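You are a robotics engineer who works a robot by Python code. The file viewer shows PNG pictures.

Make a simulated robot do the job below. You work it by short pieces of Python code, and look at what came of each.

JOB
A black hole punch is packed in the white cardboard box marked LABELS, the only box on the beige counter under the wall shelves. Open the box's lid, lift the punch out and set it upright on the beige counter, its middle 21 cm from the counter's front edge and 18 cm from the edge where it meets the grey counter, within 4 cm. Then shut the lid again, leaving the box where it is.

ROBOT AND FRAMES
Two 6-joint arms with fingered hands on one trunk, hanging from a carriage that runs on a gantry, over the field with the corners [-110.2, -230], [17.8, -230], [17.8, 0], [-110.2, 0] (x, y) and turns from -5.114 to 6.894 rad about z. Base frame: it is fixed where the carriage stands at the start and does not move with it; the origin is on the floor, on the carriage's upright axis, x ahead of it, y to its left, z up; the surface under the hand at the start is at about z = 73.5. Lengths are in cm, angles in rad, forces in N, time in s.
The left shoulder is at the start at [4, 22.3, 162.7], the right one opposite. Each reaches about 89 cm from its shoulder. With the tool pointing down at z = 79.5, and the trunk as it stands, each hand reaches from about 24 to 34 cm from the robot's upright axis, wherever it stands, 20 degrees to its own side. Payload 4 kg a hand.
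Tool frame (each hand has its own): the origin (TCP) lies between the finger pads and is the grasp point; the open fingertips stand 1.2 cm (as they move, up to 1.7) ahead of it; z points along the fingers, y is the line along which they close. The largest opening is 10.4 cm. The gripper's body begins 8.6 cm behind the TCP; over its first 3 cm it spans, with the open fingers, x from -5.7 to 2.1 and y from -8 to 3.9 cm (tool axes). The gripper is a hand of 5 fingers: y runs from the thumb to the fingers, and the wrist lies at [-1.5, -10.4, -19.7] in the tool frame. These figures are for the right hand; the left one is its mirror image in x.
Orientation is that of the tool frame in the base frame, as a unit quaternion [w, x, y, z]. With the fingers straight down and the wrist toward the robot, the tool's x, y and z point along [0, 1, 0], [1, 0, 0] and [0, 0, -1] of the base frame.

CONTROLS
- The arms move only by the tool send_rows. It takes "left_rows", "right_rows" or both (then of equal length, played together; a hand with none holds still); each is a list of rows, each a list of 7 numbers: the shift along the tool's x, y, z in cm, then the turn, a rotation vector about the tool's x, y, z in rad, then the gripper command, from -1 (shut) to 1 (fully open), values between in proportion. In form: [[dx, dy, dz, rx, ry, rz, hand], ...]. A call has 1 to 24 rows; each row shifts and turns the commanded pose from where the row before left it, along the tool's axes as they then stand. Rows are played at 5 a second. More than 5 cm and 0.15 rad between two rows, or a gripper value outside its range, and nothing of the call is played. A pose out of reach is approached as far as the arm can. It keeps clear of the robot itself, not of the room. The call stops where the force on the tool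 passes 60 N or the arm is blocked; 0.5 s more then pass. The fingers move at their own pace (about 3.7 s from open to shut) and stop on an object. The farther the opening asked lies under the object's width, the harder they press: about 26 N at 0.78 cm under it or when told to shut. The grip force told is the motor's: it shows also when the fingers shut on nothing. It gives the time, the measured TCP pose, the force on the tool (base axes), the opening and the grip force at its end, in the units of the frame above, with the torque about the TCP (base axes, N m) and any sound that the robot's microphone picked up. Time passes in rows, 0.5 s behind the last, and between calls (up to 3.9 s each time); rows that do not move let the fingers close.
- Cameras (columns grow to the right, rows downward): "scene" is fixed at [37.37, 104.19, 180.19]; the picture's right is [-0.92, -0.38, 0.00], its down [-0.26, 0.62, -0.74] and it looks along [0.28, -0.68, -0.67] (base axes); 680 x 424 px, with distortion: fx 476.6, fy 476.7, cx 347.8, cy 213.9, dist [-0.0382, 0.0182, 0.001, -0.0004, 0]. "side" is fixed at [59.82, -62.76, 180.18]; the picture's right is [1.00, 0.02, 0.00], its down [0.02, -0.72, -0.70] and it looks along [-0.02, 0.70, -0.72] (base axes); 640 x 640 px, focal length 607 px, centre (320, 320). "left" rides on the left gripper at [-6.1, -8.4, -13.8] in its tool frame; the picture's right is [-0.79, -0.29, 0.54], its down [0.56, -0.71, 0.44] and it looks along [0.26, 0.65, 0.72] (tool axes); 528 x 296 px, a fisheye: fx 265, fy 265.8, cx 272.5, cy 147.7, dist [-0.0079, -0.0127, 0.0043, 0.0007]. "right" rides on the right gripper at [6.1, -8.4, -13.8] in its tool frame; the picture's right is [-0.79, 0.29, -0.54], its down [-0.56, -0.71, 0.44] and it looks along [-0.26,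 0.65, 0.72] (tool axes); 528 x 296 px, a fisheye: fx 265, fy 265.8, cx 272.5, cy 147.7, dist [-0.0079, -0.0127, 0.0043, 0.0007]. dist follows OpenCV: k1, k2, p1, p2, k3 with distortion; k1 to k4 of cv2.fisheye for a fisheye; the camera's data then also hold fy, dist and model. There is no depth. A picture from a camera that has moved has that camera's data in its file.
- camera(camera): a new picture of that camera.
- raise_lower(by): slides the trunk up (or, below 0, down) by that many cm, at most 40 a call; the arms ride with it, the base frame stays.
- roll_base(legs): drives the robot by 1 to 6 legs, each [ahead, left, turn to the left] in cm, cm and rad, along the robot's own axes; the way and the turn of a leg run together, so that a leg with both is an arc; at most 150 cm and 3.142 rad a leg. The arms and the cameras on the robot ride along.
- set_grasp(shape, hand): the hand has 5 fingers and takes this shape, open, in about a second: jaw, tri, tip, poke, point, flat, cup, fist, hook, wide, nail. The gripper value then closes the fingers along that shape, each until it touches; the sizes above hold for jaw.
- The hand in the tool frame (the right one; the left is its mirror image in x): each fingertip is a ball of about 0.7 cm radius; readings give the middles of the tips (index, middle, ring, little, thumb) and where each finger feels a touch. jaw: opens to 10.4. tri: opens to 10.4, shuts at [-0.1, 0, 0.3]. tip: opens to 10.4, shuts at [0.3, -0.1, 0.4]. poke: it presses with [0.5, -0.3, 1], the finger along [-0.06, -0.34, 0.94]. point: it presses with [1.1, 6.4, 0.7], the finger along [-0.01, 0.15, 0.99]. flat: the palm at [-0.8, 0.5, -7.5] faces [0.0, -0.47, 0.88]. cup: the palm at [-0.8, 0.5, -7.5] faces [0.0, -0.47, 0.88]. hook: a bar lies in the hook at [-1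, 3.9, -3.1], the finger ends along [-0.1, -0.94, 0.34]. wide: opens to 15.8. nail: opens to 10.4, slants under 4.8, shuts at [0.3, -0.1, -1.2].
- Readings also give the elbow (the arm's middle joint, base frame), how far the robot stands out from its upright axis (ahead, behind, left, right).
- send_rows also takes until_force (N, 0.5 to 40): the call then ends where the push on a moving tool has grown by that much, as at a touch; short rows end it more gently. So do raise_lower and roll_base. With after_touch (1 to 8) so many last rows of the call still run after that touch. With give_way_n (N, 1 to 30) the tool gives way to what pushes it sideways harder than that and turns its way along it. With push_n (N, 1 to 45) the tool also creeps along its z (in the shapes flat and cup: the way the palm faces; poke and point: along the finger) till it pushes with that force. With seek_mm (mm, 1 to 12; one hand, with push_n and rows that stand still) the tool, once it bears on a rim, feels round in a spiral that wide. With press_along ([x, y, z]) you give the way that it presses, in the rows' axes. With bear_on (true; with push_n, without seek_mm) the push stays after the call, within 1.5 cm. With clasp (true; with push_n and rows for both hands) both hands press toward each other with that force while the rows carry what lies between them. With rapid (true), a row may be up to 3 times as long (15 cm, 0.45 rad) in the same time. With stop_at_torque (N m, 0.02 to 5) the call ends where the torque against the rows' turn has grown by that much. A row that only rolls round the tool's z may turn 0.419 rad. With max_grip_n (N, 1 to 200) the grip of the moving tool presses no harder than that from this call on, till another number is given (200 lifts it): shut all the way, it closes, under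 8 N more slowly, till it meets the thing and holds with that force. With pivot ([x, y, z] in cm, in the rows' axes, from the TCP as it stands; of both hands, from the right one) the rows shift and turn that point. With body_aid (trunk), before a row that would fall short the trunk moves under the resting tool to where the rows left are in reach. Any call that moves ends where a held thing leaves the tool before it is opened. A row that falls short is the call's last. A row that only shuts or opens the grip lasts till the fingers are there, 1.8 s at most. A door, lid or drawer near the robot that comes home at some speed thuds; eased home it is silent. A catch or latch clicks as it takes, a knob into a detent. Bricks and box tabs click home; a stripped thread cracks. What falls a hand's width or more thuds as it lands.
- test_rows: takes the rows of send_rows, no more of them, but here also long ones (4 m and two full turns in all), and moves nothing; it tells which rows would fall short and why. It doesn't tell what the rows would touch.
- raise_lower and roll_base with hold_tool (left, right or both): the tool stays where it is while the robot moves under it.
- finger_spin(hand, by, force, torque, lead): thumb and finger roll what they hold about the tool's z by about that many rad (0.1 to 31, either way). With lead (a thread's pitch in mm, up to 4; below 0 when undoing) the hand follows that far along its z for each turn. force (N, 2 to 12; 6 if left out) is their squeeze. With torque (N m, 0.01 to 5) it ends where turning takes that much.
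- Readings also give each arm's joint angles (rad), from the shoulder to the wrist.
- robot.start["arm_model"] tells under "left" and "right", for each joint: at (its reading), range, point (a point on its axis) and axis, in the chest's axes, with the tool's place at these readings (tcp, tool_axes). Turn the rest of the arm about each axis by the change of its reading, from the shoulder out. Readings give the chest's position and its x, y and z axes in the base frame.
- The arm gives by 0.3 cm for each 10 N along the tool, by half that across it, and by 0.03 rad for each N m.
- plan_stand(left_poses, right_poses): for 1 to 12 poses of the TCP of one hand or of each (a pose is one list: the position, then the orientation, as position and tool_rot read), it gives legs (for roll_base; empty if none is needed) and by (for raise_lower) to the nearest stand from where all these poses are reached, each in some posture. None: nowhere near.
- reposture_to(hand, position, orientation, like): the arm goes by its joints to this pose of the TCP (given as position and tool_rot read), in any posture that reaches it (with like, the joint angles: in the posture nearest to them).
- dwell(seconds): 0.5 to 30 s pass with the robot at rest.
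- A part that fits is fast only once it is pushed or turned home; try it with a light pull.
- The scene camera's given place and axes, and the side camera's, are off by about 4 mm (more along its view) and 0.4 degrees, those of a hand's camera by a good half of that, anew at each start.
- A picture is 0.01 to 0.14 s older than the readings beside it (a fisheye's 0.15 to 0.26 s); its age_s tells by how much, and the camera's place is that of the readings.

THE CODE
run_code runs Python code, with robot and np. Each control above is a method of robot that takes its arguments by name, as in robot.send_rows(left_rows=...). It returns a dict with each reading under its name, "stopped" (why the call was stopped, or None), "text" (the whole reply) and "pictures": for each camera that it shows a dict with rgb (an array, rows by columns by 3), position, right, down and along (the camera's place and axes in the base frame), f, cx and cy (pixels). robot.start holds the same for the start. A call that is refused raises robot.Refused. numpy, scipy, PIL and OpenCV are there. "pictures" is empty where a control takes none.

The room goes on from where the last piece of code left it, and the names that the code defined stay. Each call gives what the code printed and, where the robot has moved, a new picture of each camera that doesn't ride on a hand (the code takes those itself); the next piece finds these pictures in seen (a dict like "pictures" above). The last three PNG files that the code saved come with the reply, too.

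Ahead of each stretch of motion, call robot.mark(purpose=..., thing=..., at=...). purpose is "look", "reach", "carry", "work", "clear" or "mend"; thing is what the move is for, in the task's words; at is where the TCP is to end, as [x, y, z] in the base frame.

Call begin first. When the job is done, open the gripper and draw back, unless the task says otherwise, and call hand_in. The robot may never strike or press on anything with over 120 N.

Request:
begin()

```text
The code runs in /workdir/runs/start0.
time: 0.0
left_position: [43.17, 35.46, 135.95]
left_tool_rot: [0.0, 0.707, 0.707, 0.0]
left_force: [-0.4, 0.5, -0.5]
left_torque: [0.04, 0.0, -0.02]
left_finger_gap: 10.4
left_grip_force: 0.0
left_shape: jaw
left_fingertips: [[-1.05, 5.81, 0.26], [1.05, 5.91, 0.4], [3.17, 5.92, 0.02], [5.5, 5.49, -1.77], [0.01, -5.91, 0.23]]
left_joint angles: [0.026, 0.766, 0.0, 2.41, 0.6, -1.62, 0.543]
left_elbow: [7.68, 46.21, 138.06]
right_position: [61.43, -10.61, 98.07]
right_tool_rot: [0.0, 0.707, 0.707, 0.0]
right_force: [-0.1, -0.5, 0.0]
right_torque: [0.02, 0.02, -0.01]
right_finger_gap: 10.37
right_grip_force: 0.1
right_shape: jaw
right_fingertips: [[1.12, 5.79, 0.27], [-1.01, 5.9, 0.41], [-3.09, 5.94, 0.01], [-5.55, 5.58, -1.72], [-0.01, -5.94, 0.19]]
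right_joint angles: [0.817, -0.066, 0.0, 0.04, 2.841, 0.222, -2.836]
right_elbow: [31.34, -20.02, 141.45]
trunk travel left (down, up): [-80.0, 0.0]
robot x, y, heading: [-0.03, 0.04, 0.003]
stands out: [69.0, 9.4, 54.2, 28.2]
chest position: [-0.11, -0.03, 162.63]
chest axes: [[1.0, 0.0, 0.0], [0.0, 1.0, 0.0], [0.0, 0.0, 1.0]]
at 0 s; pictures: scene, side
```

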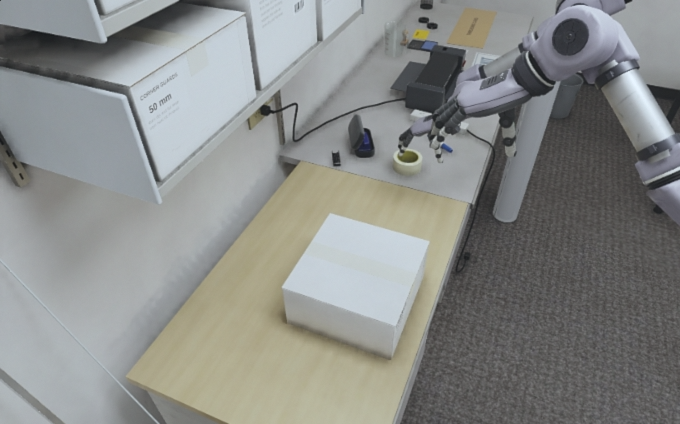

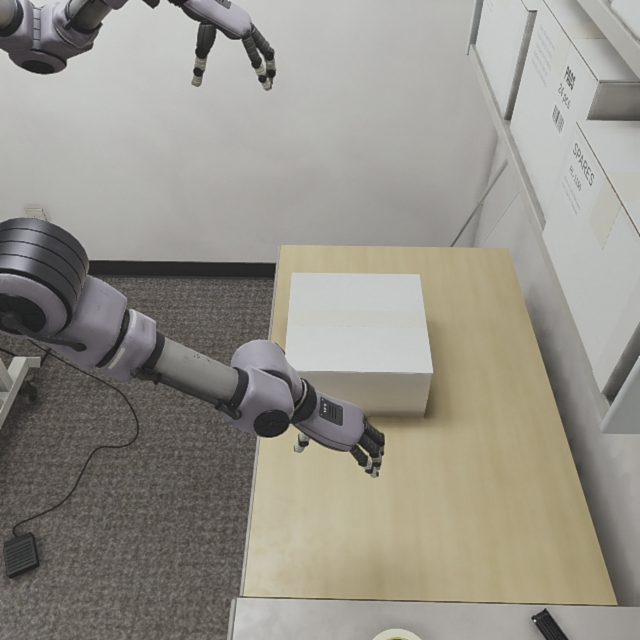

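```python
import numpy as np, cv2
from PIL import Image
s=robot.start
print(s.keys())
print(s['arm_model'])
for k,v in s['pictures'].items():
    print(k,{a:b for a,b in v.items() if a!='rgb'})
def save(p,name,sc=2,box=None):
    im=Image.fromarray(np.asarray(p['rgb']).astype('uint8'))
    if box: im=im.crop(box)
    im=im.resize((int(im.width*sc),int(im.height*sc)),Image.LANCZOS); im.save(name)
L=robot.camera(camera='left'); R=robot.camera(camera='right')
print(L['text'])
save(L['pictures']['left'],'l.png');save(R['pictures']['right'],'r.png')
save(s['pictures']['scene'],'s.png',5,(260,190,460,380))
```

```text
dict_keys(['stopped', 'text', 'time', 'left_position', 'left_tool_rot', 'left_force', 'left_torque', 'left_finger_gap', 'left_grip_force', 'left_shape', 'left_fingertips', 'left_joint angles', 'left_elbow', 'right_position', 'right_tool_rot', 'right_force', 'right_torque', 'right_finger_gap', 'right_grip_force', 'right_shape', 'right_fingertips', 'right_joint angles', 'right_elbow', 'trunk travel left (down, up)', 'robot x, y, heading', 'stands out', 'chest position', 'chest axes', 'pictures', 'arm_model'])
{'left': {'at': [0.0267, 0.76637, 0.0, 2.411, 0.60109, -1.62054, 0.54367], 'range': [[-1.15192, 2.96706], [-0.40143, 2.56563], [0.0, 0.0], [0.03491, 2.51327], [-2.86234, 2.86234], [-2.00713, 2.00713], [-3.00197, 3.00197]], 'point': [[4.0, 15.23, 0.0], [4.0, 22.3, 0.0], [4.2, 29.46, -7.43], [7.69, 46.17, -24.7], [16.43, 42.46, -20.62], [32.73, 36.97, -7.03], [36.04, 36.97, -11.42]], 'axis': [[0.0, -1.0, 0.0], [0.9996, 0.0, 0.0267], [0.0, 0.0, 0.0], [0.0185, -0.7204, -0.6933], [-0.6527, 0.5166, -0.5542], [-0.413, -0.8558, -0.3113], [-0.6019, 0.0, 0.7986]], 'slides': [False, False, False, False, False, False, False], 'tcp': [43.17, 35.47, -26.75], 'tool_axes': [[0.0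, 1.0, 0.0], [1.0, 0.0, 0.0001], [0.0001, 0.0, -1.0]]}, 'right': {'at': [0.81734, -0.06597, 0.0, 0.03997, 2.8407, 0.22148, -2.83633], 'range': [[-1.15192, 2.96706], [-0.40143, 2.56563], [0.0, 0.0], [0.03491, 2.51327], [-2.86234, 2.86234], [-2.00713, 2.00713], [-3.00197, 3.00197]], 'point': [[4.0, -15.24, 0.0], [4.0, -22.3, 0.0], [11.51, -21.62, -7.05], [31.11, -20.03, -21.28], [36.59, -19.37, -30.03], [50.94, -12.02, -44.87], [54.25, -12.02, -49.27]], 'axis': [[0.0, -1.0, 0.0], [-0.6842, 0.0, -0.7293], [0.0, 0.0, 0.0], [0.0481, -0.9978, -0.0451], [0.7545, 0.0658, -0.653], [-0.2399, 0.9538, -0.1811], [0.6019, -0.0002, -0.7986]], 'slides': [False, False, False, False, False, False, False], 'tcp': [61.38, -10.53, -64.6], 'tool_axes': [[0.0001, 1.0, -0.0002], [1.0, -0.0001, 0.0001], [0.0001, -0.0002, -1.0]]}}
scene {'position': array([ 37.37, 104.19, 180.19]), 'right': array([-0.9242, -0.3818,  0.    ]), 'down': array([-0.2572,  0.6226, -0.7391]), 'along': array([ 0.2822, -0.6831, -0.6736]), 'f': 476.6, 'cx': 347.8, 'cy': 213.9, 'fy': 476.7, 'dist': array([-0.0382,  0.0182,  0.001 , -0.0004,  0.    ]), 'model': 'radial', 'age_s': 0.024}
right {'position': array([ 53.11,  -4.6 , 111.8 ]), 'right': array([ 0.2892, -0.7883,  0.5432]), 'down': array([-0.7056, -0.559 , -0.4355]), 'along': array([ 0.647 , -0.2573, -0.7178]), 'f': 265.0, 'cx': 272.5, 'cy': 147.7, 'fy': 265.8, 'dist': array([-0.0079, -0.0127,  0.0043,  0.0007]), 'model': 'fisheye', 'age_s': 0.212}
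left {'position': array([ 34.7 ,  29.39, 149.77]), 'right': array([-0.2879, -0.7896, -0.542 ]), 'down': array([-0.7064,  0.5572, -0.4365]), 'along': array([ 0.6467,  0.2571, -0.7181]), 'f': 265.0, 'cx': 272.5, 'cy': 147.7, 'fy': 265.8, 'dist': array([-0.0079, -0.0127,  0.0043,  0.0007]), 'model': 'fisheye', 'age_s': 0.194}
side {'position': array([ 59.82, -62.76, 180.18]), 'right': array([0.9997, 0.0242, 0.    ]), 'down': array([ 0.0173, -0.7156, -0.6983]), 'along': array([-0.0169,  0.6981, -0.7158]), 'f': 607.3, 'cx': 320.0, 'cy': 320.0, 'age_s': 0.051}
taken
at 0 s; pictures: l.png, r.png, s.png
```

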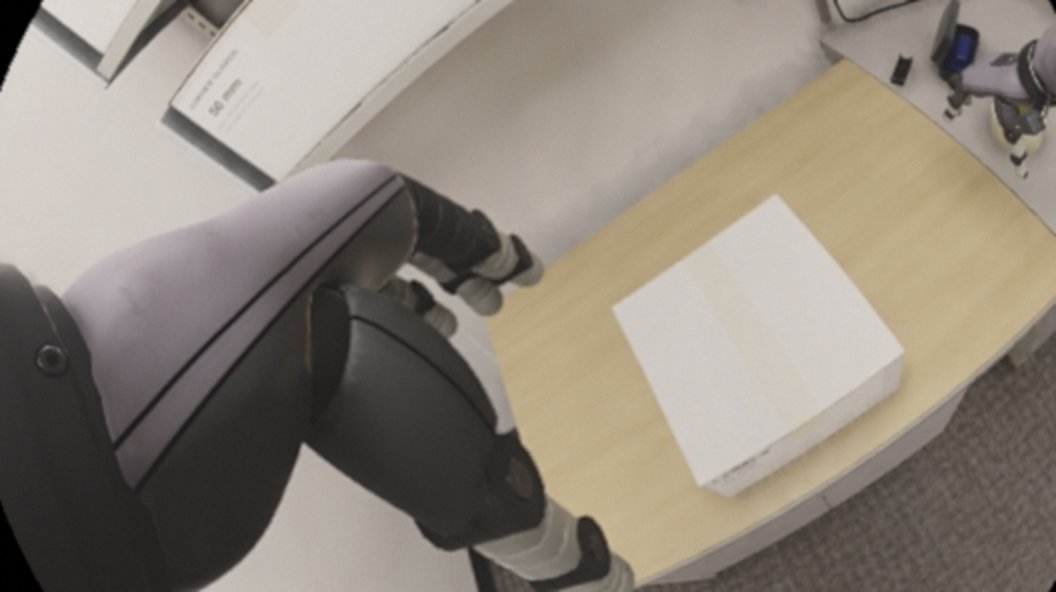

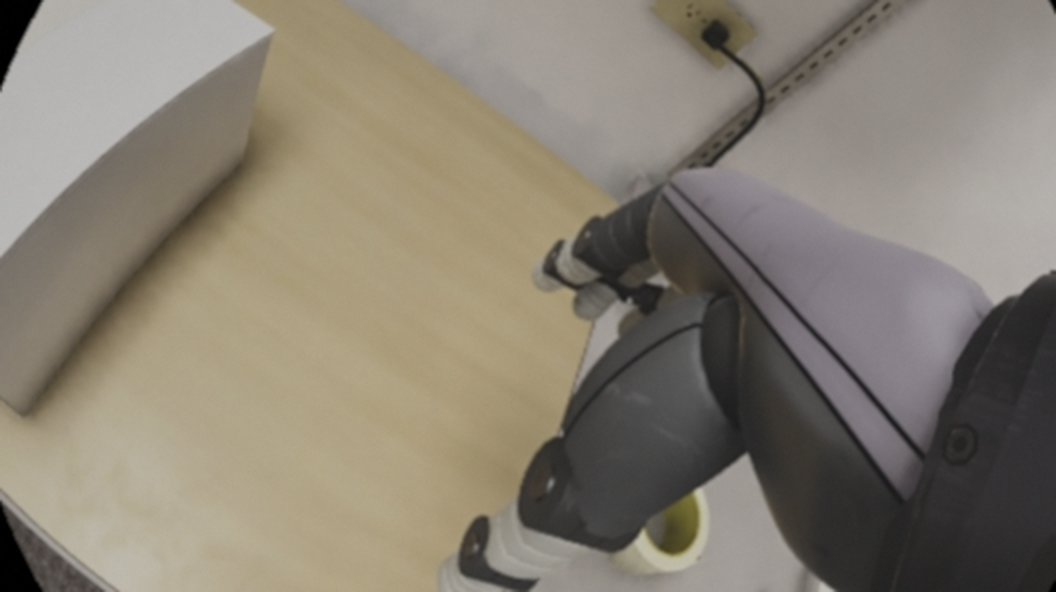

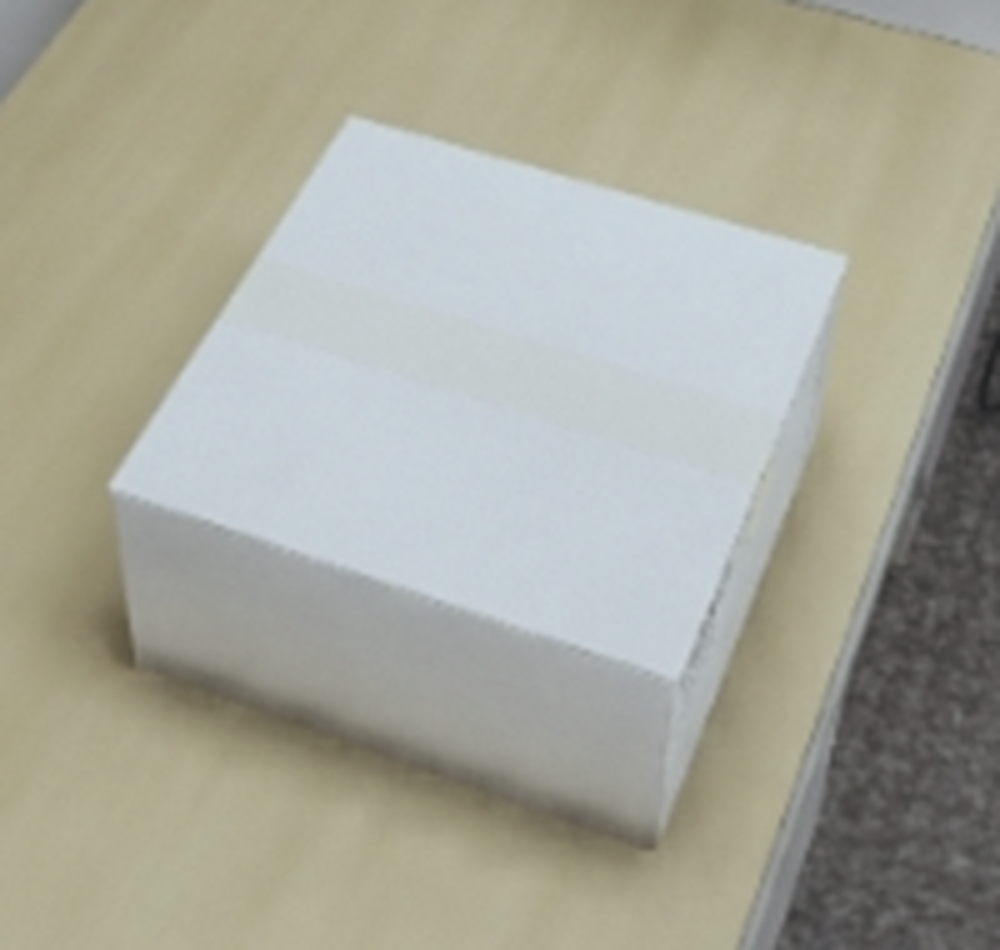

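```python
save(s['pictures']['side'],'a.png',6,(270,255,450,435))
save(L['pictures']['left'],'b.png',6,(295,85,470,260))
save(R['pictures']['right'],'c.png',5,(0,0,180,230))
```

```text
at 0 s; pictures: a.png, b.png, c.png
```

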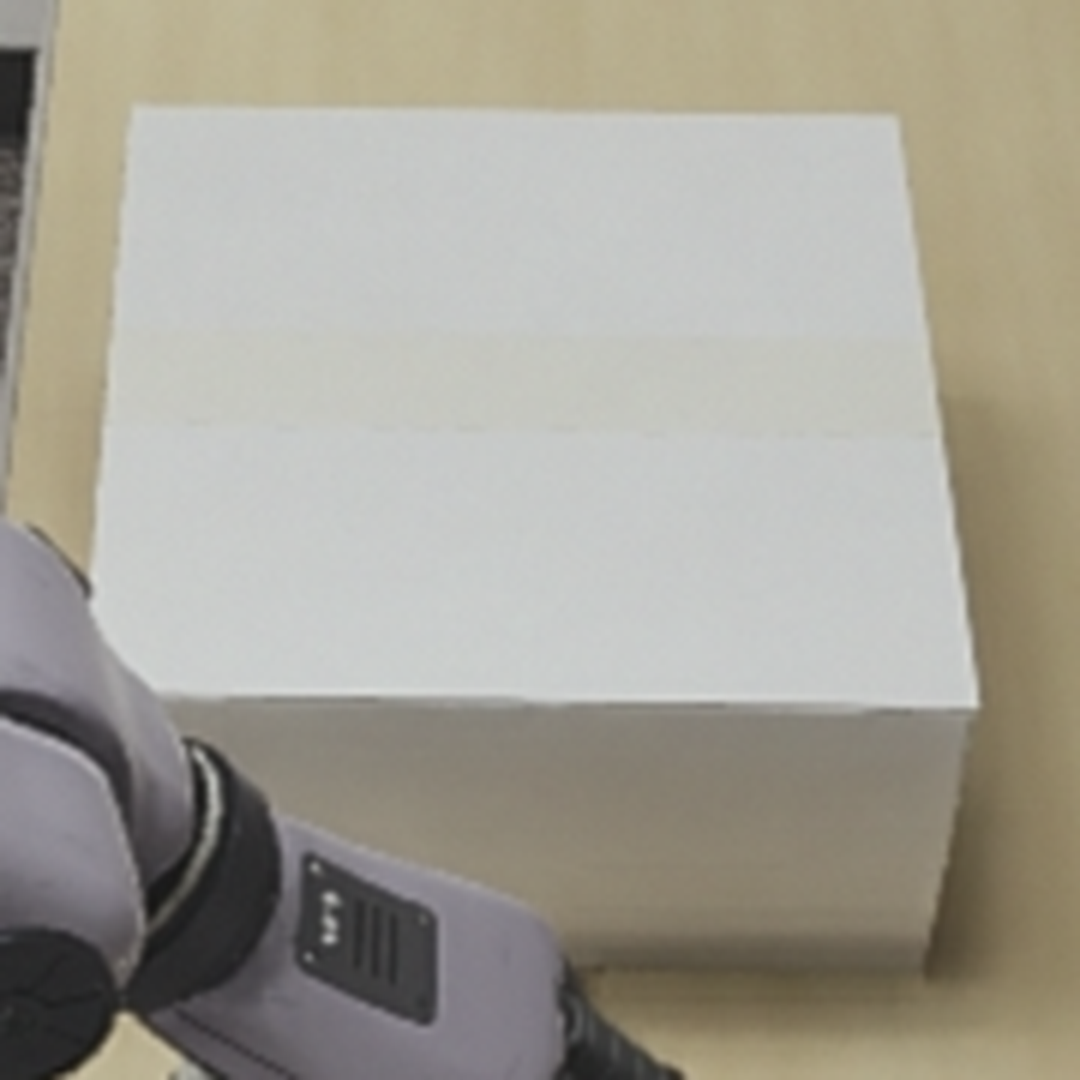

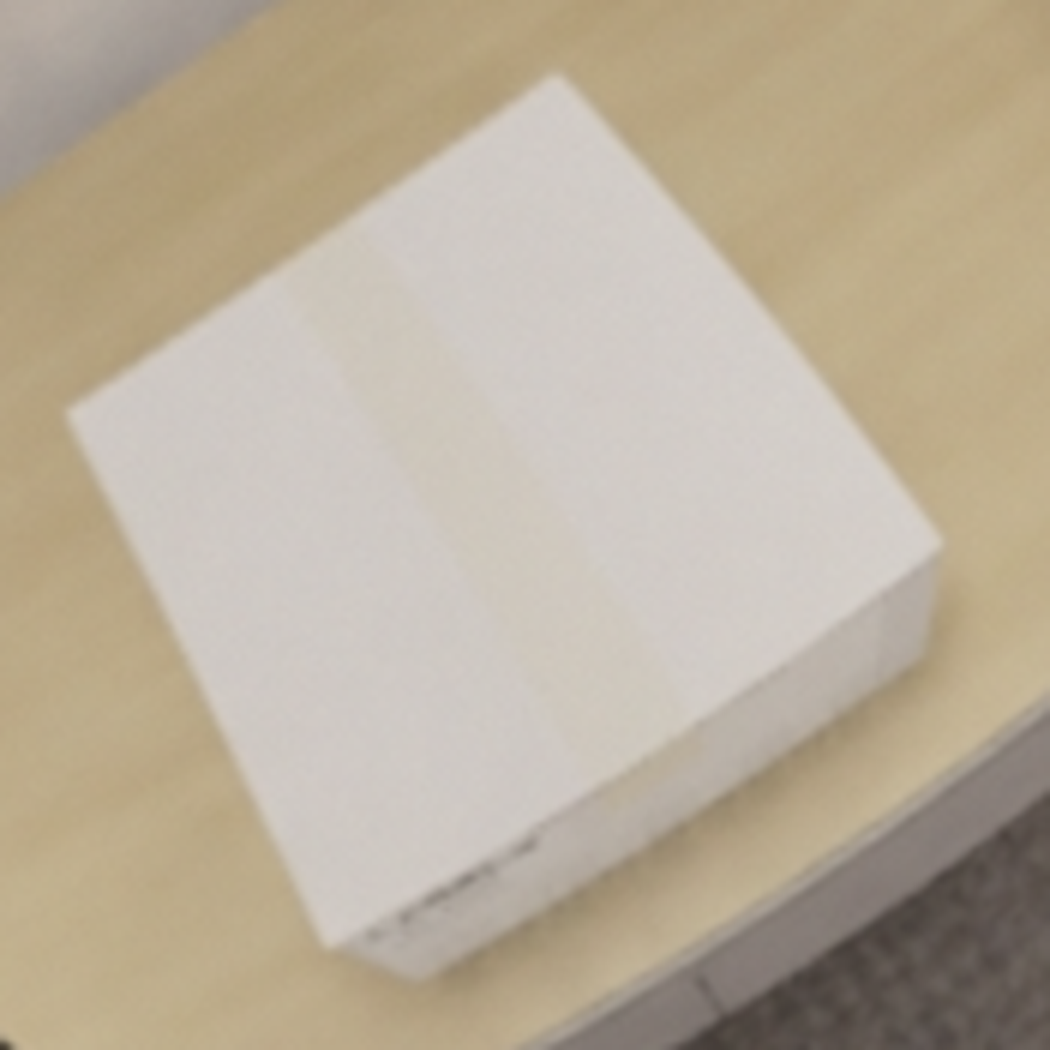

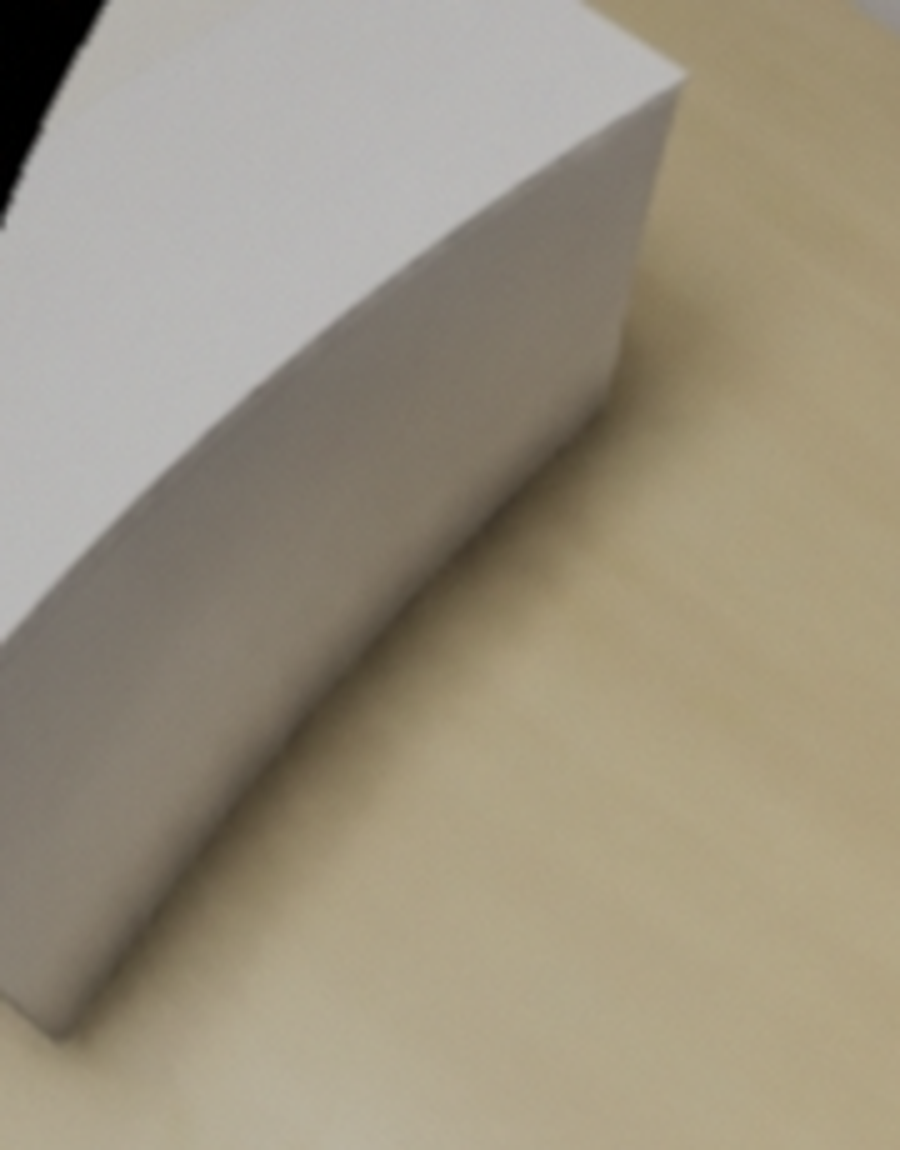

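```python
from scipy.spatial.transform import Rotation as Rot, Slerp
np.set_printoptions(precision=2,suppress=True,linewidth=150)
def ray(p,u,v):
    K=np.array([[p['f'],0,p['cx']],[0,p.get('fy',p['f']),p['cy']],[0,0,1.]])
    pt=np.array([[[u,v]]],float)
    if p.get('model')=='fisheye': x,y=cv2.fisheye.undistortPoints(pt,K,np.array(p['dist'],float))[0,0]
    elif 'dist' in p: x,y=cv2.undistortPoints(pt,K,np.array(p['dist'],float))[0,0]
    else: x,y=(u-p['cx'])/p['f'],(v-p['cy'])/p['f']
    d=x*np.array(p['right'])+y*np.array(p['down'])+np.array(p['along'])
    return np.array(p['position'],float),d/np.linalg.norm(d)
def proj(p,X):
    X=np.atleast_2d(np.array(X,float))-p['position']
    c=np.stack([X@p['right'],X@p['down'],X@p['along']],1)
    K=np.array([[p['f'],0,p['cx']],[0,p.get('fy',p['f']),p['cy']],[0,0,1.]])
    if p.get('model')=='fisheye': return cv2.fisheye.projectPoints(c[None],np.zeros(3),np.zeros(3),K,np.array(p['dist'],float))[0][0]
    return cv2.projectPoints(c,np.zeros(3),np.zeros(3),K,np.array(p.get('dist',np.zeros(5)),float))[0][:,0]
def onz(p,u,v,z):
    o,d=ray(p,u,v); return o+d*(z-o[2])/d[2]
def tri(*obs):
    A=np.zeros((3,3));b=np.zeros(3);rs=[ray(*o) for o in obs]
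    for o,d in rs:
        M=np.eye(3)-np.outer(d,d);A+=M;b+=M@o
    X=np.linalg.solve(A,b)
    return X,np.array([np.linalg.norm(np.cross(X-o,d)) for o,d in rs])
SC=s['pictures']['scene'];SI=s['pictures']['side'];PL=L['pictures']['left'];PR=R['pictures']['right']
sc=lambda x,y:(SC,260+x/5,190+y/5)
si=lambda x,y:(SI,270+x/6,255+y/6)
pl=lambda x,y:(PL,295+x/6,85+y/6)
pr=lambda x,y:(PR,x/5,y/5)
print('top back right',tri(sc(352,115),si(980,708),pl(558,68),pr(690,73)))
print('top back left',tri(sc(110,487),si(897,117),pl(65,412)))
print('top front left',tri(sc(678,678),si(133,104),pl(328,950)))
print('top front right',tri(sc(848,258),pl(945,543)))
print('bot back right',tri(si(925,975),pr(607,402)))
print('bot front left',tri(sc(657,848),pl(418,985)))
print('bot front right',tri(pr(62,1045),pl(925,657)))
print('bot back left',onz(*sc(135,665),73.5))
for n,o in [('bfl',sc(657,848)),('bfl',pl(418,985)),('bfr',pr(62,1045)),('bfr',pl(925,657)),('bbr',si(925,975)),('bbr',pr(607,402))]: print(n,onz(*o,73.5))
for u,v in [(281,245),(508,248),(243,597),(617,605)]: print(onz(SI,u,v,73.5))
for u,v in [(127,376),(300,162),(469,204),(396,420)]: print(onz(SC,u,v,73.5))
save(SI,'a.png',3,(220,500,640,640))
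save(SC,'b.png',4,(260,130,520,300))
save(SC,'c.png',2)
```

```text
top back right (array([80.32, 12.9 , 88.32]), array([0.31, 0.26, 0.3 , 0.33]))
top back left (array([80.25, 42.16, 88.48]), array([0.23, 0.4 , 0.31]))
top front left (array([51.07, 42.12, 88.46]), array([0.31, 0.29, 0.32]))
top front right (array([51.03, 13.37, 88.77]), array([0.17, 0.17]))
bot back right (array([80.07, 12.9 , 73.34]), array([0.12, 0.12]))
bot front left (array([51.12, 42.21, 74.31]), array([0.19, 0.19]))
bot front right (array([51.21, 13.29, 72.36]), array([0.05, 0.05]))
bot back left [80.57 41.98 73.5 ]
bfl [51.42 41.69 73.5 ]
bfl [51.1  42.36 73.5 ]
bfr [51.31 12.79 73.5 ]
bfr [50.92 13.51 73.5 ]
bbr [80.1  12.92 73.5 ]
bbr [79.86 12.7  73.5 ]
[45.72 70.25 73.5 ]
[108.78  70.45  73.5 ]
[ 45.82 -24.74  73.5 ]
[108.9  -24.51  73.5 ]
[109.43  70.71  73.5 ]
[109.87 -24.02  73.5 ]
[ 45.78 -24.43  73.5 ]
[45.55 55.8  73.5 ]
at 0 s; pictures: a.png, b.png, c.png
```

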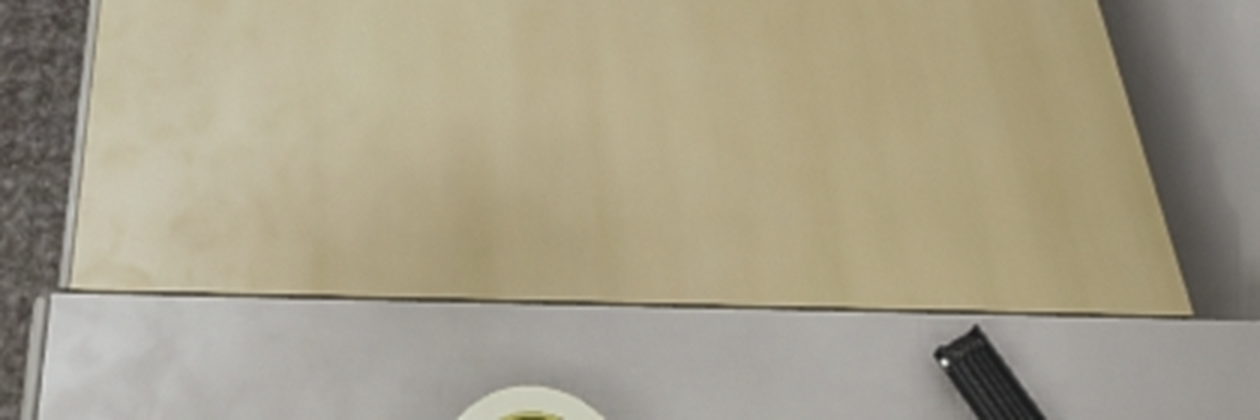

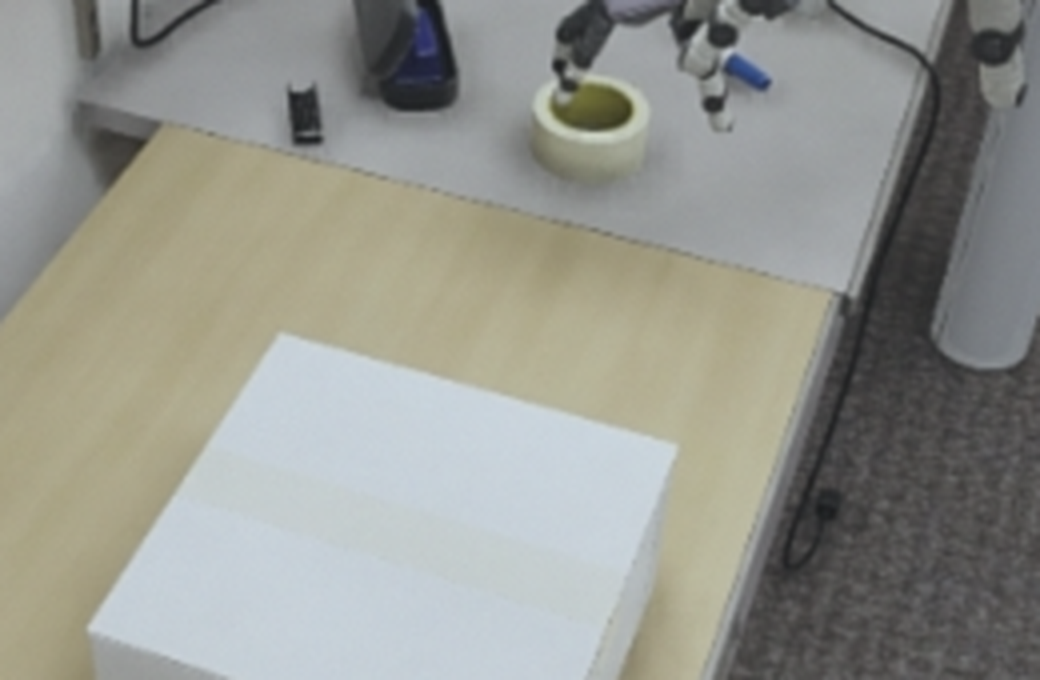

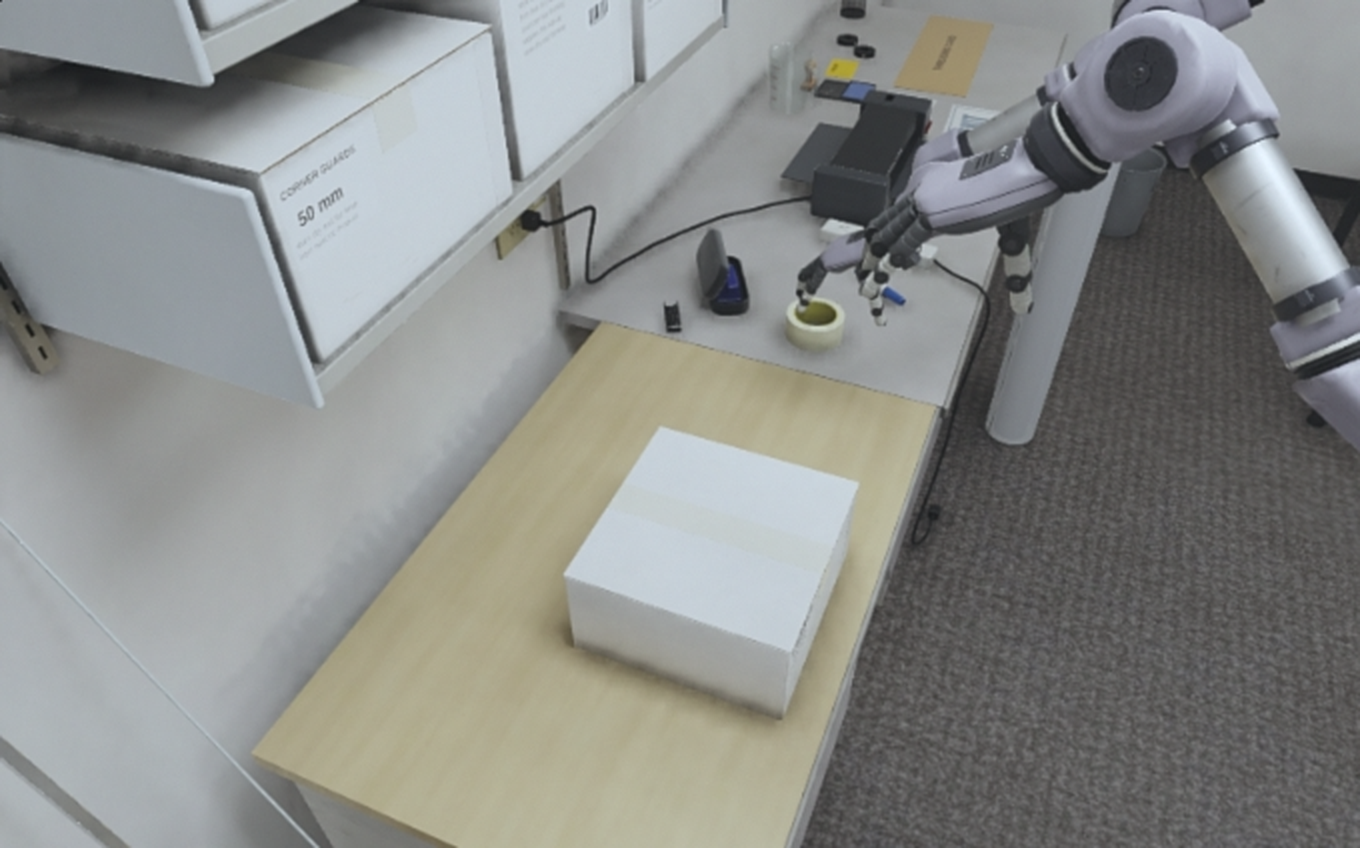

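```python
def avg(cam,n=8):
    ps=[robot.camera(camera=cam)['pictures'][cam] for _ in range(n)]
    p=dict(ps[-1]);p['rgb']=np.mean([np.asarray(q['rgb'],float) for q in ps],0);return p
def rect(p,o,ex,ey,w,h,res=30):
    xs,ys=np.meshgrid(np.arange(int(w*res))/res,np.arange(int(h*res))/res)
    X=np.array(o,float)+xs[...,None]*np.array(ex,float)+ys[...,None]*np.array(ey,float)
    uv=proj(p,X.reshape(-1,3)).reshape(xs.shape+(2,)).astype('float32')-0.5
    return cv2.remap(np.asarray(p['rgb'],'float32'),uv[...,0],uv[...,1],cv2.INTER_CUBIC)
def stretch(a,lo,hi): return np.clip((a-lo)/(hi-lo)*255,0,255).astype('uint8')
AL=avg('left');AS=avg('scene');AR=avg('right');AI=avg('side')
a=np.vstack([stretch(rect(p,[51.1,45,91],[0,-1,0],[0,0,-1],35,20,25),120,230) for p in (AL,AS)])
Image.fromarray(a).save('a.png')
def zoom(p,box,k,lo=0,hi=255):
    a=np.asarray(p['rgb'],'float32')[box[1]:box[3],box[0]:box[2]]
    return Image.fromarray(stretch(cv2.resize(a,None,fx=k,fy=k,interpolation=cv2.INTER_CUBIC),lo,hi))
zoom(AL,(340,160,465,255),9,130,225).save('b.png')
zoom(AS,(370,230,445,365),9,130,225).save('c.png')
print(robot.camera(camera='side')['text'])
```

```text
taken
at 0 s; pictures: a.png, b.png, c.png
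```

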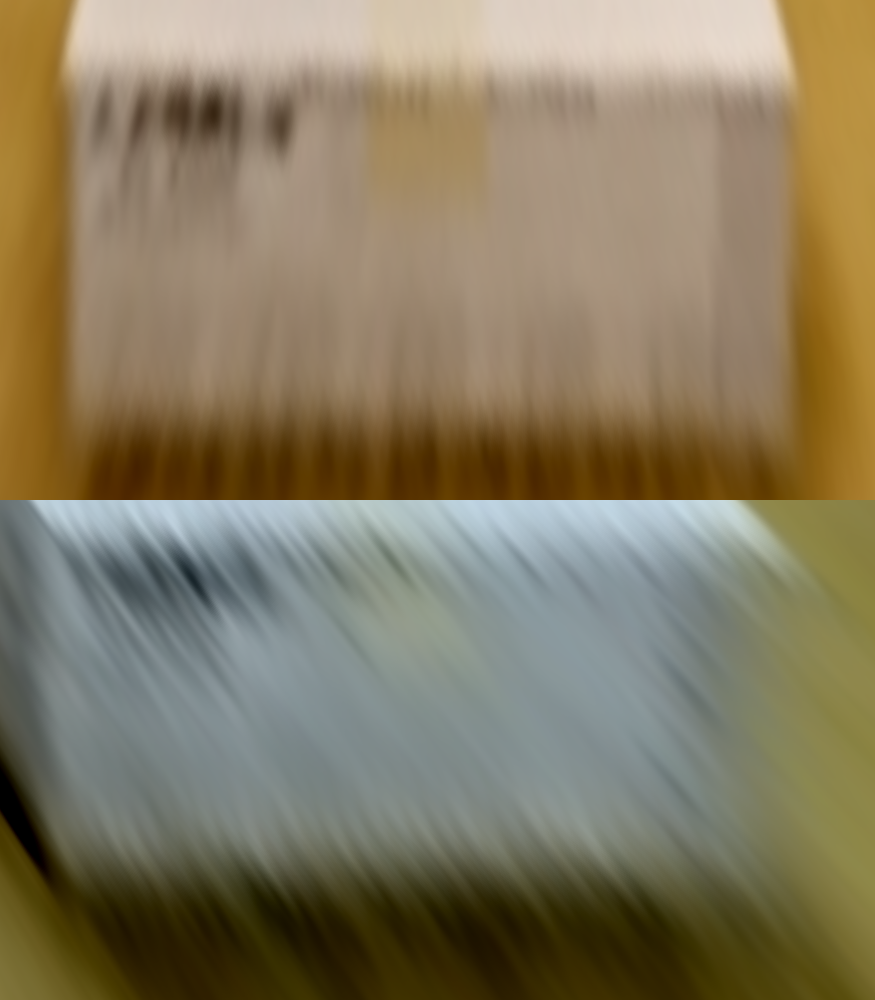

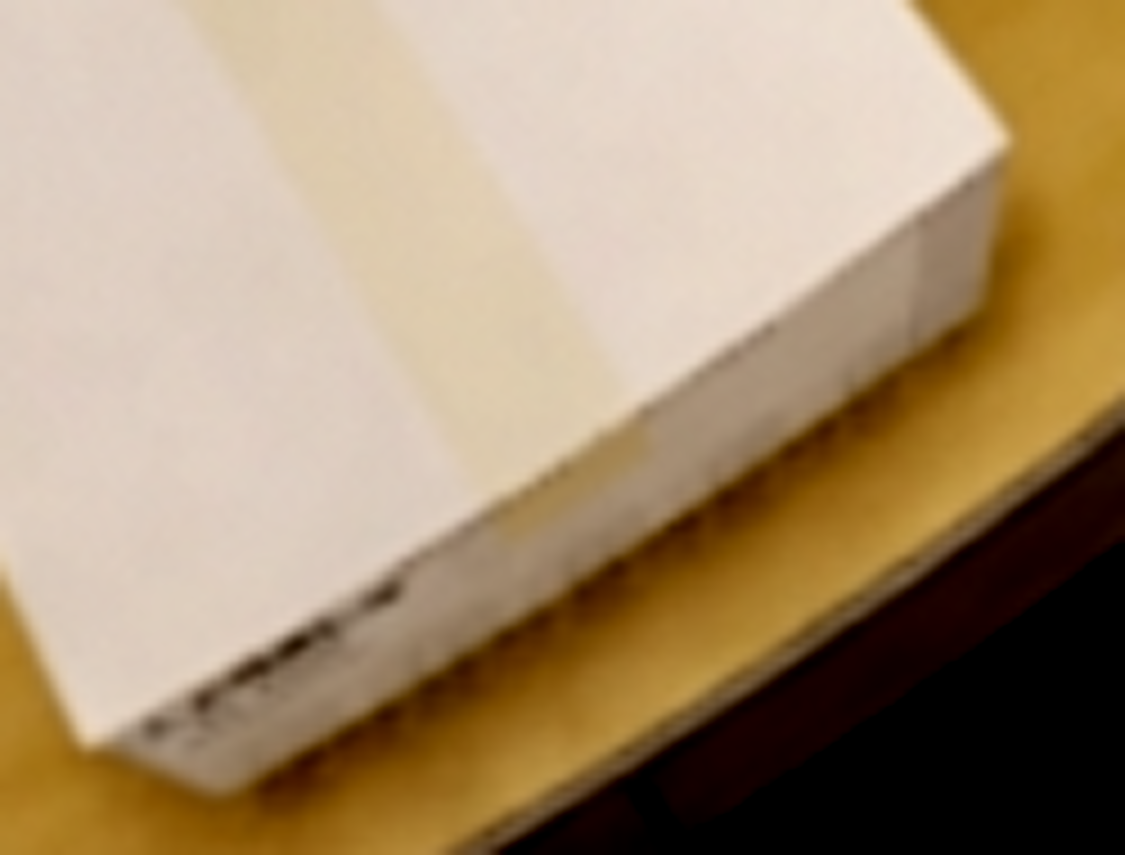

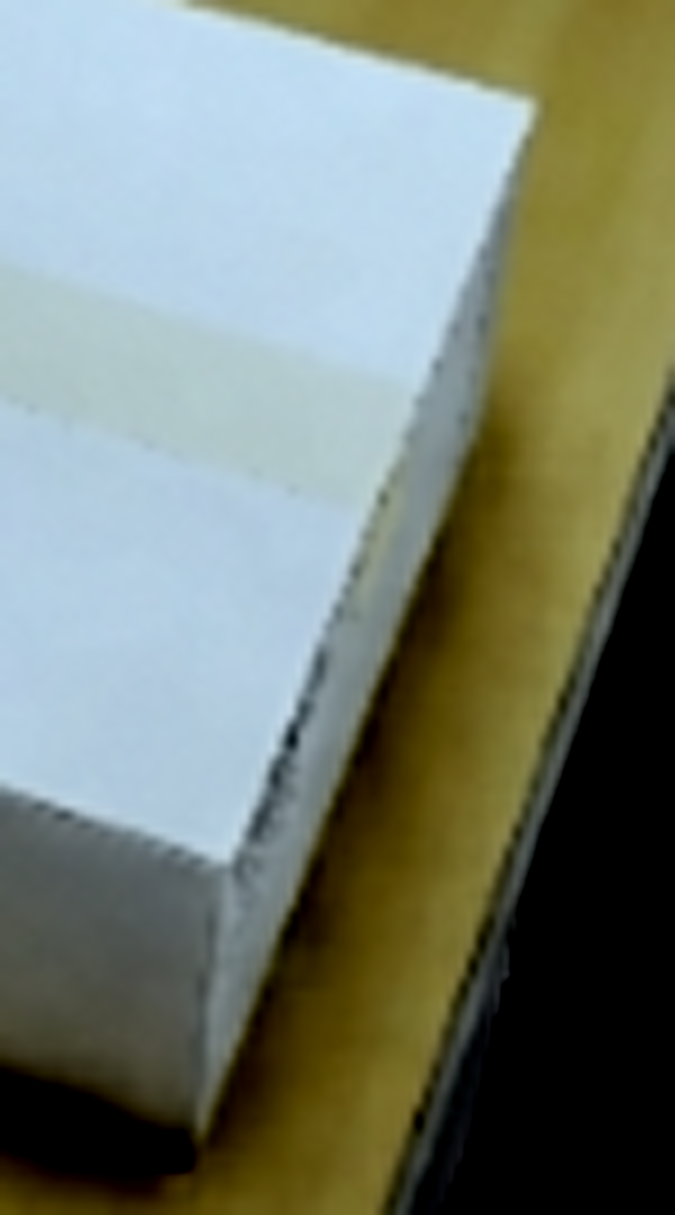

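```python
print('shelf corner',tri((SC,160,202.5),(SI,468,53)))
print('shelf bracket top',tri((SC,124,96),(PL,86,53)))
AM=s['arm_model']
from scipy.optimize import least_squares
def fk(h,q,full=False):
    m=AM[h];Rr=np.eye(3);t=np.zeros(3);pts=[]
    for i in range(7):
        a=np.array(m['axis'][i]);p=np.array(m['point'][i]);pts.append(Rr@p+t)
        if i==2: continue
        Ri=Rot.from_rotvec(a/np.linalg.norm(a)*(q[i]-m['at'][i])).as_matrix()
        t=Rr@(p-Ri@p)+t;Rr=Rr@Ri
    P=Rr@np.array(m['tcp'])+t;M=Rr@np.array(m['tool_axes']).T
    return (P,M,np.array(pts)) if full else (P,M)
IDX=[0,1,3,4,5,6]
def ik(h,P,M,q0,chest,yaw=0):
    Rz=Rot.from_euler('z',yaw).as_matrix()
    Pc=Rz.T@(np.array(P)-chest);Mc=Rz.T@M
    rg=np.array(AM[h]['range'])[IDX]
    def f(x):
        q=np.zeros(7);q[IDX]=x;p,m=fk(h,q)
        return np.r_[p-Pc,30*Rot.from_matrix(Mc.T@m).as_rotvec()]
    r=least_squares(f,np.clip(np.array(q0)[IDX],rg[:,0]+1e-4,rg[:,1]-1e-4),bounds=(rg[:,0],rg[:,1]),max_nfev=60)
    q=np.zeros(7);q[IDX]=r.x
    pts=fk(h,q,True)[2]@Rz.T+chest
    return q,np.linalg.norm(r.fun),pts
def Q2M(q): return Rot.from_quat([q[1],q[2],q[3],q[0]]).as_matrix()
def M2Q(M):
    x,y,z,w=Rot.from_matrix(M).as_quat();return [w,x,y,z]
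M0=np.array([[0,1,0],[1,0,0],[0,0,-1.]]).T
def ori(pitch=0,yaw=0,roll=0):
    # pitch: tool z tilts toward +x ; roll about base x ; yaw about base z
    return Rot.from_euler('z',yaw,degrees=True).as_matrix()@Rot.from_euler('x',roll,degrees=True).as_matrix()@Rot.from_euler('y',-pitch,degrees=True).as_matrix()@M0
import time;t0=time.time()
for ch in ([0,0,162.6],[0,0,140],[0,0,125],[10,0,140],[10,0,130],[17,0,140]):
    ch=np.array(ch,float);print(ch)
    for n,h,P,M in [('edge','left',[42,35,82],ori(28)),('open','left',[70,38,108],ori(28)),('grasp','right',[66,27,79],ori(0,40)),('place','right',[66.5,-6.6,79],ori(0,30))]:
        q,e,pts=ik(h,P,M,s[h+'_joint angles'],ch);print('  ',n,q,round(e,2),pts[3],pts[5])
print(time.time()-t0)
```

```text
shelf corner (array([ 86.98,  62.53, 130.1 ]), array([0.28, 0.28]))
shelf bracket top (array([ 88.76,  61.05, 148.49]), array([0.31, 0.31]))
[  0.    0.  162.6]
   edge [ 0.21  0.09  0.    0.18 -0.05  0.68  0.1 ] 5.77 [ 14.03  25.55 129.7 ] [ 22.93  34.7  100.76]
   open [ 0.6   0.22  0.    0.67  1.01 -0.22 -0.88] 0.0 [ 25.35  29.82 136.5 ] [ 51.53  39.5  120.51]
   grasp [ 0.61 -0.4   0.    0.19  2.46  0.08 -3.  ] 27.55 [ 24.6   -8.85 138.35] [ 39.24   7.98 115.36]
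   place [ 0.61 -0.18  0.    0.24  0.64 -0.2  -1.05] 17.7 [ 25.88 -16.15 136.59] [ 44.88 -15.45 110.83]
[  0.   0. 140.]
   edge [-0.35  0.22  0.    1.58  0.19 -0.1   0.03] 0.0 [ -4.71  29.68 107.39] [23.53 36.5  94.51]
   open [ 0.48  0.27  0.    1.47  0.3  -0.82 -0.04] 0.0 [ 21.9   31.6  111.95] [ 51.53  39.5  120.51]
   grasp [ 0.86 -0.4   0.    0.03  2.63  0.1  -3.  ] 16.19 [ 29.89  -8.85 121.52] [ 46.6    8.31 100.36]
   place [ 0.88 -0.17  0.    0.03  2.65  0.2  -3.  ] 9.23 [ 32.15 -16.63 120.8 ] [52.03 -6.07 98.14]
[  0.   0. 125.]
   edge [-0.48  0.39  0.    2.07 -0.04 -0.46  0.43] 0.0 [-8.08 35.47 95.44] [23.53 36.5  94.51]
   open [ 0.68  0.32  0.    1.65  0.31 -1.19  0.03] 0.0 [ 26.87  33.02 101.43] [ 51.53  39.5  120.51]
   grasp [ 1.03 -0.4   0.    0.03  2.8   0.28 -3.  ] 15.56 [ 32.74  -8.85 111.35] [53.23  8.71 94.41]
   place [ 1.1  -0.22  0.    0.03  2.74  0.52 -3.  ] 11.92 [ 35.31 -14.72 112.55] [59.23 -2.27 95.51]
[ 10.   0. 140.]
   edge [-0.61  0.26  0.    1.7   0.23  0.06  0.03] 1.11 [ -2.57  31.17 111.01] [23.61 37.19 94.  ]
   open [ 0.16  0.4   0.    1.87  0.29 -0.88  0.15] 0.0 [ 22.01  35.74 109.2 ] [ 51.53  39.5  120.51]
   grasp [ 0.75 -0.4   0.    0.03  2.59  0.03 -3.  ] 12.99 [ 37.9   -8.85 119.  ] [52.28  8.2  96.09]
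   place [ 0.8  -0.18  0.    0.03  2.63  0.19 -3.  ] 9.23 [ 40.44 -16.07 118.67] [58.23 -5.09 94.5 ]
[ 10.   0. 130.]
   edge [-0.79  0.68  0.    1.84 -1.62 -0.22  2.27] 0.0 [ -2.95  43.86 108.99] [23.53 36.5  94.51]
   open [ 0.3   0.48  0.    2.02  0.35 -1.14  0.22] 0.0 [ 25.78  38.34 101.76] [ 51.53  39.5  120.51]
   grasp [ 0.86 -0.4   0.    0.03  2.69  0.11 -3.  ] 15.18 [ 39.92  -8.85 111.55] [56.81  8.46 90.71]
   place [ 0.96 -0.24  0.    0.03  2.68  0.47 -3.  ] 14.0 [ 43.21 -14.25 113.42] [64.27 -1.53 93.07]
[ 17.   0. 140.]
   edge [-0.83  0.46  0.    1.93  1.61  0.17 -1.18] 0.0 [  0.39  37.71 116.95] [23.53 36.5  94.51]
   open [-0.09  0.54  0.    2.08  0.24 -0.83  0.35] 0.0 [ 21.38  40.13 110.41] [ 51.53  39.5  120.51]
   grasp [ 0.67 -0.4   0.    0.03  2.55 -0.04 -3.  ] 12.45 [ 43.06  -8.85 117.07] [55.34  8.09 92.87]
   place [ 0.73 -0.19  0.    0.03  2.6   0.17 -3.  ] 11.71 [ 45.86 -15.78 116.93] [61.79 -4.6  91.56]
0.3718104362487793
at 0 s; pictures: none, as the robot has not moved
```

```python
print('pole',onz(SC,505,214,0))
def margin(h,q):
    rg=np.array(AM[h]['range'])[IDX];x=q[IDX];return min((x-rg[:,0]).min(),(rg[:,1]-x).min())
poses=[('left',[47,35,90],ori(70)),('left',[53,35,92],ori(75)),('left',[61,35,107],ori(45)),('left',[81,35,115.5],ori(0)),
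 ('right',[66,27.5,77],ori(0,0)),('right',[66,27.5,77],ori(0,45)),('right',[66,27.5,77],ori(0,90)),('right',[66,27.5,98],ori(0,0)),('right',[66,27.5,98],ori(0,90)),('right',[66.5,-6.6,77],ori(0,0)),('right',[66.5,-6.6,77],ori(0,60))]
res=[]
for cx in (6,11,16):
  for yaw in (0.3,0.45,0.6,0.75):
    for cz in (130,137,144,151):
        ch=np.array([cx,0,cz],float);ms=[]
        for h,P,M in poses:
            q,e,_=ik(h,P,M,[0.3,0.2,0,1.2,0,-0.3 if M[0,2]<0.5 else 0.6,0],ch,yaw)
            ms.append(margin(h,q) if e<0.05 else -e)
        res.append((min(ms),cx,yaw,cz,np.array(ms)))
res.sort(key=lambda r:-r[0])
for r in res[:14]: print(round(r[0],2),*r[1:])
```

```text
pole [  30.95 -112.34    0.  ]
-5.49 11 0.6 137 [ 0.31  0.24  0.26 -5.49  0.06  0.12  0.25 -5.03  0.17  0.51  0.8 ]
-5.82 11 0.6 144 [ 0.32 -0.37  0.24 -5.82 -3.66 -1.8  -3.89 -3.16  0.19  0.49  0.73]
-6.22 11 0.6 130 [ 0.3   0.22  0.27 -5.49 -0.44  0.07  0.22 -6.22  0.15  0.53  0.7 ]
-6.44 6 0.45 137 [ 0.34  0.29  0.4  -5.3  -4.07 -2.38 -5.18 -6.44  0.11  0.42  0.65]
-6.67 16 0.6 151 [-2.26 -3.77  0.27 -2.7  -6.67 -4.62 -6.13 -4.52  0.14  0.46  0.65]
-7.25 16 0.6 144 [ 0.36  0.3   0.3  -2.54 -1.88  0.12 -1.42 -7.25  0.1   0.44  0.69]
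-7.76 6 0.45 130 [ 0.34  0.28  0.42 -5.35 -1.08  0.04 -1.91 -7.76  0.09  0.42  0.7 ]
-8.12 11 0.45 144 [ 0.38  0.34  0.41 -1.67 -5.93 -4.18 -6.29 -8.12  0.06  0.38  0.59]
-8.44 11 0.6 151 [-3.48 -5.32  0.22 -6.6  -8.39 -6.74 -8.44 -0.44  0.22  0.5   0.69]
-8.71 16 0.45 151 [-1.39 -2.68  0.39  0.08 -8.71 -6.75 -8.35 -8.24  0.02  0.38  0.55]
-9.0 6 0.45 144 [ 0.35 -0.79  0.35 -5.85 -8.12 -6.69 -9.   -3.89  0.14  0.42  0.62]
-9.07 16 0.6 137 [ 0.36  0.29  0.33 -2.6  -0.68  0.04  0.18 -9.07  0.06  0.44  0.76]
-9.44 6 0.6 130 [ 0.24  0.18  0.21 -9.44  0.07  0.15  0.29 -2.13  0.25  0.6   0.86]
-9.48 6 0.6 137 [ 0.26  0.21  0.21 -9.48 -1.59  0.19 -2.65 -0.88  0.26  0.56  0.82]
at 0 s; pictures: none, as the robot has not moved
```

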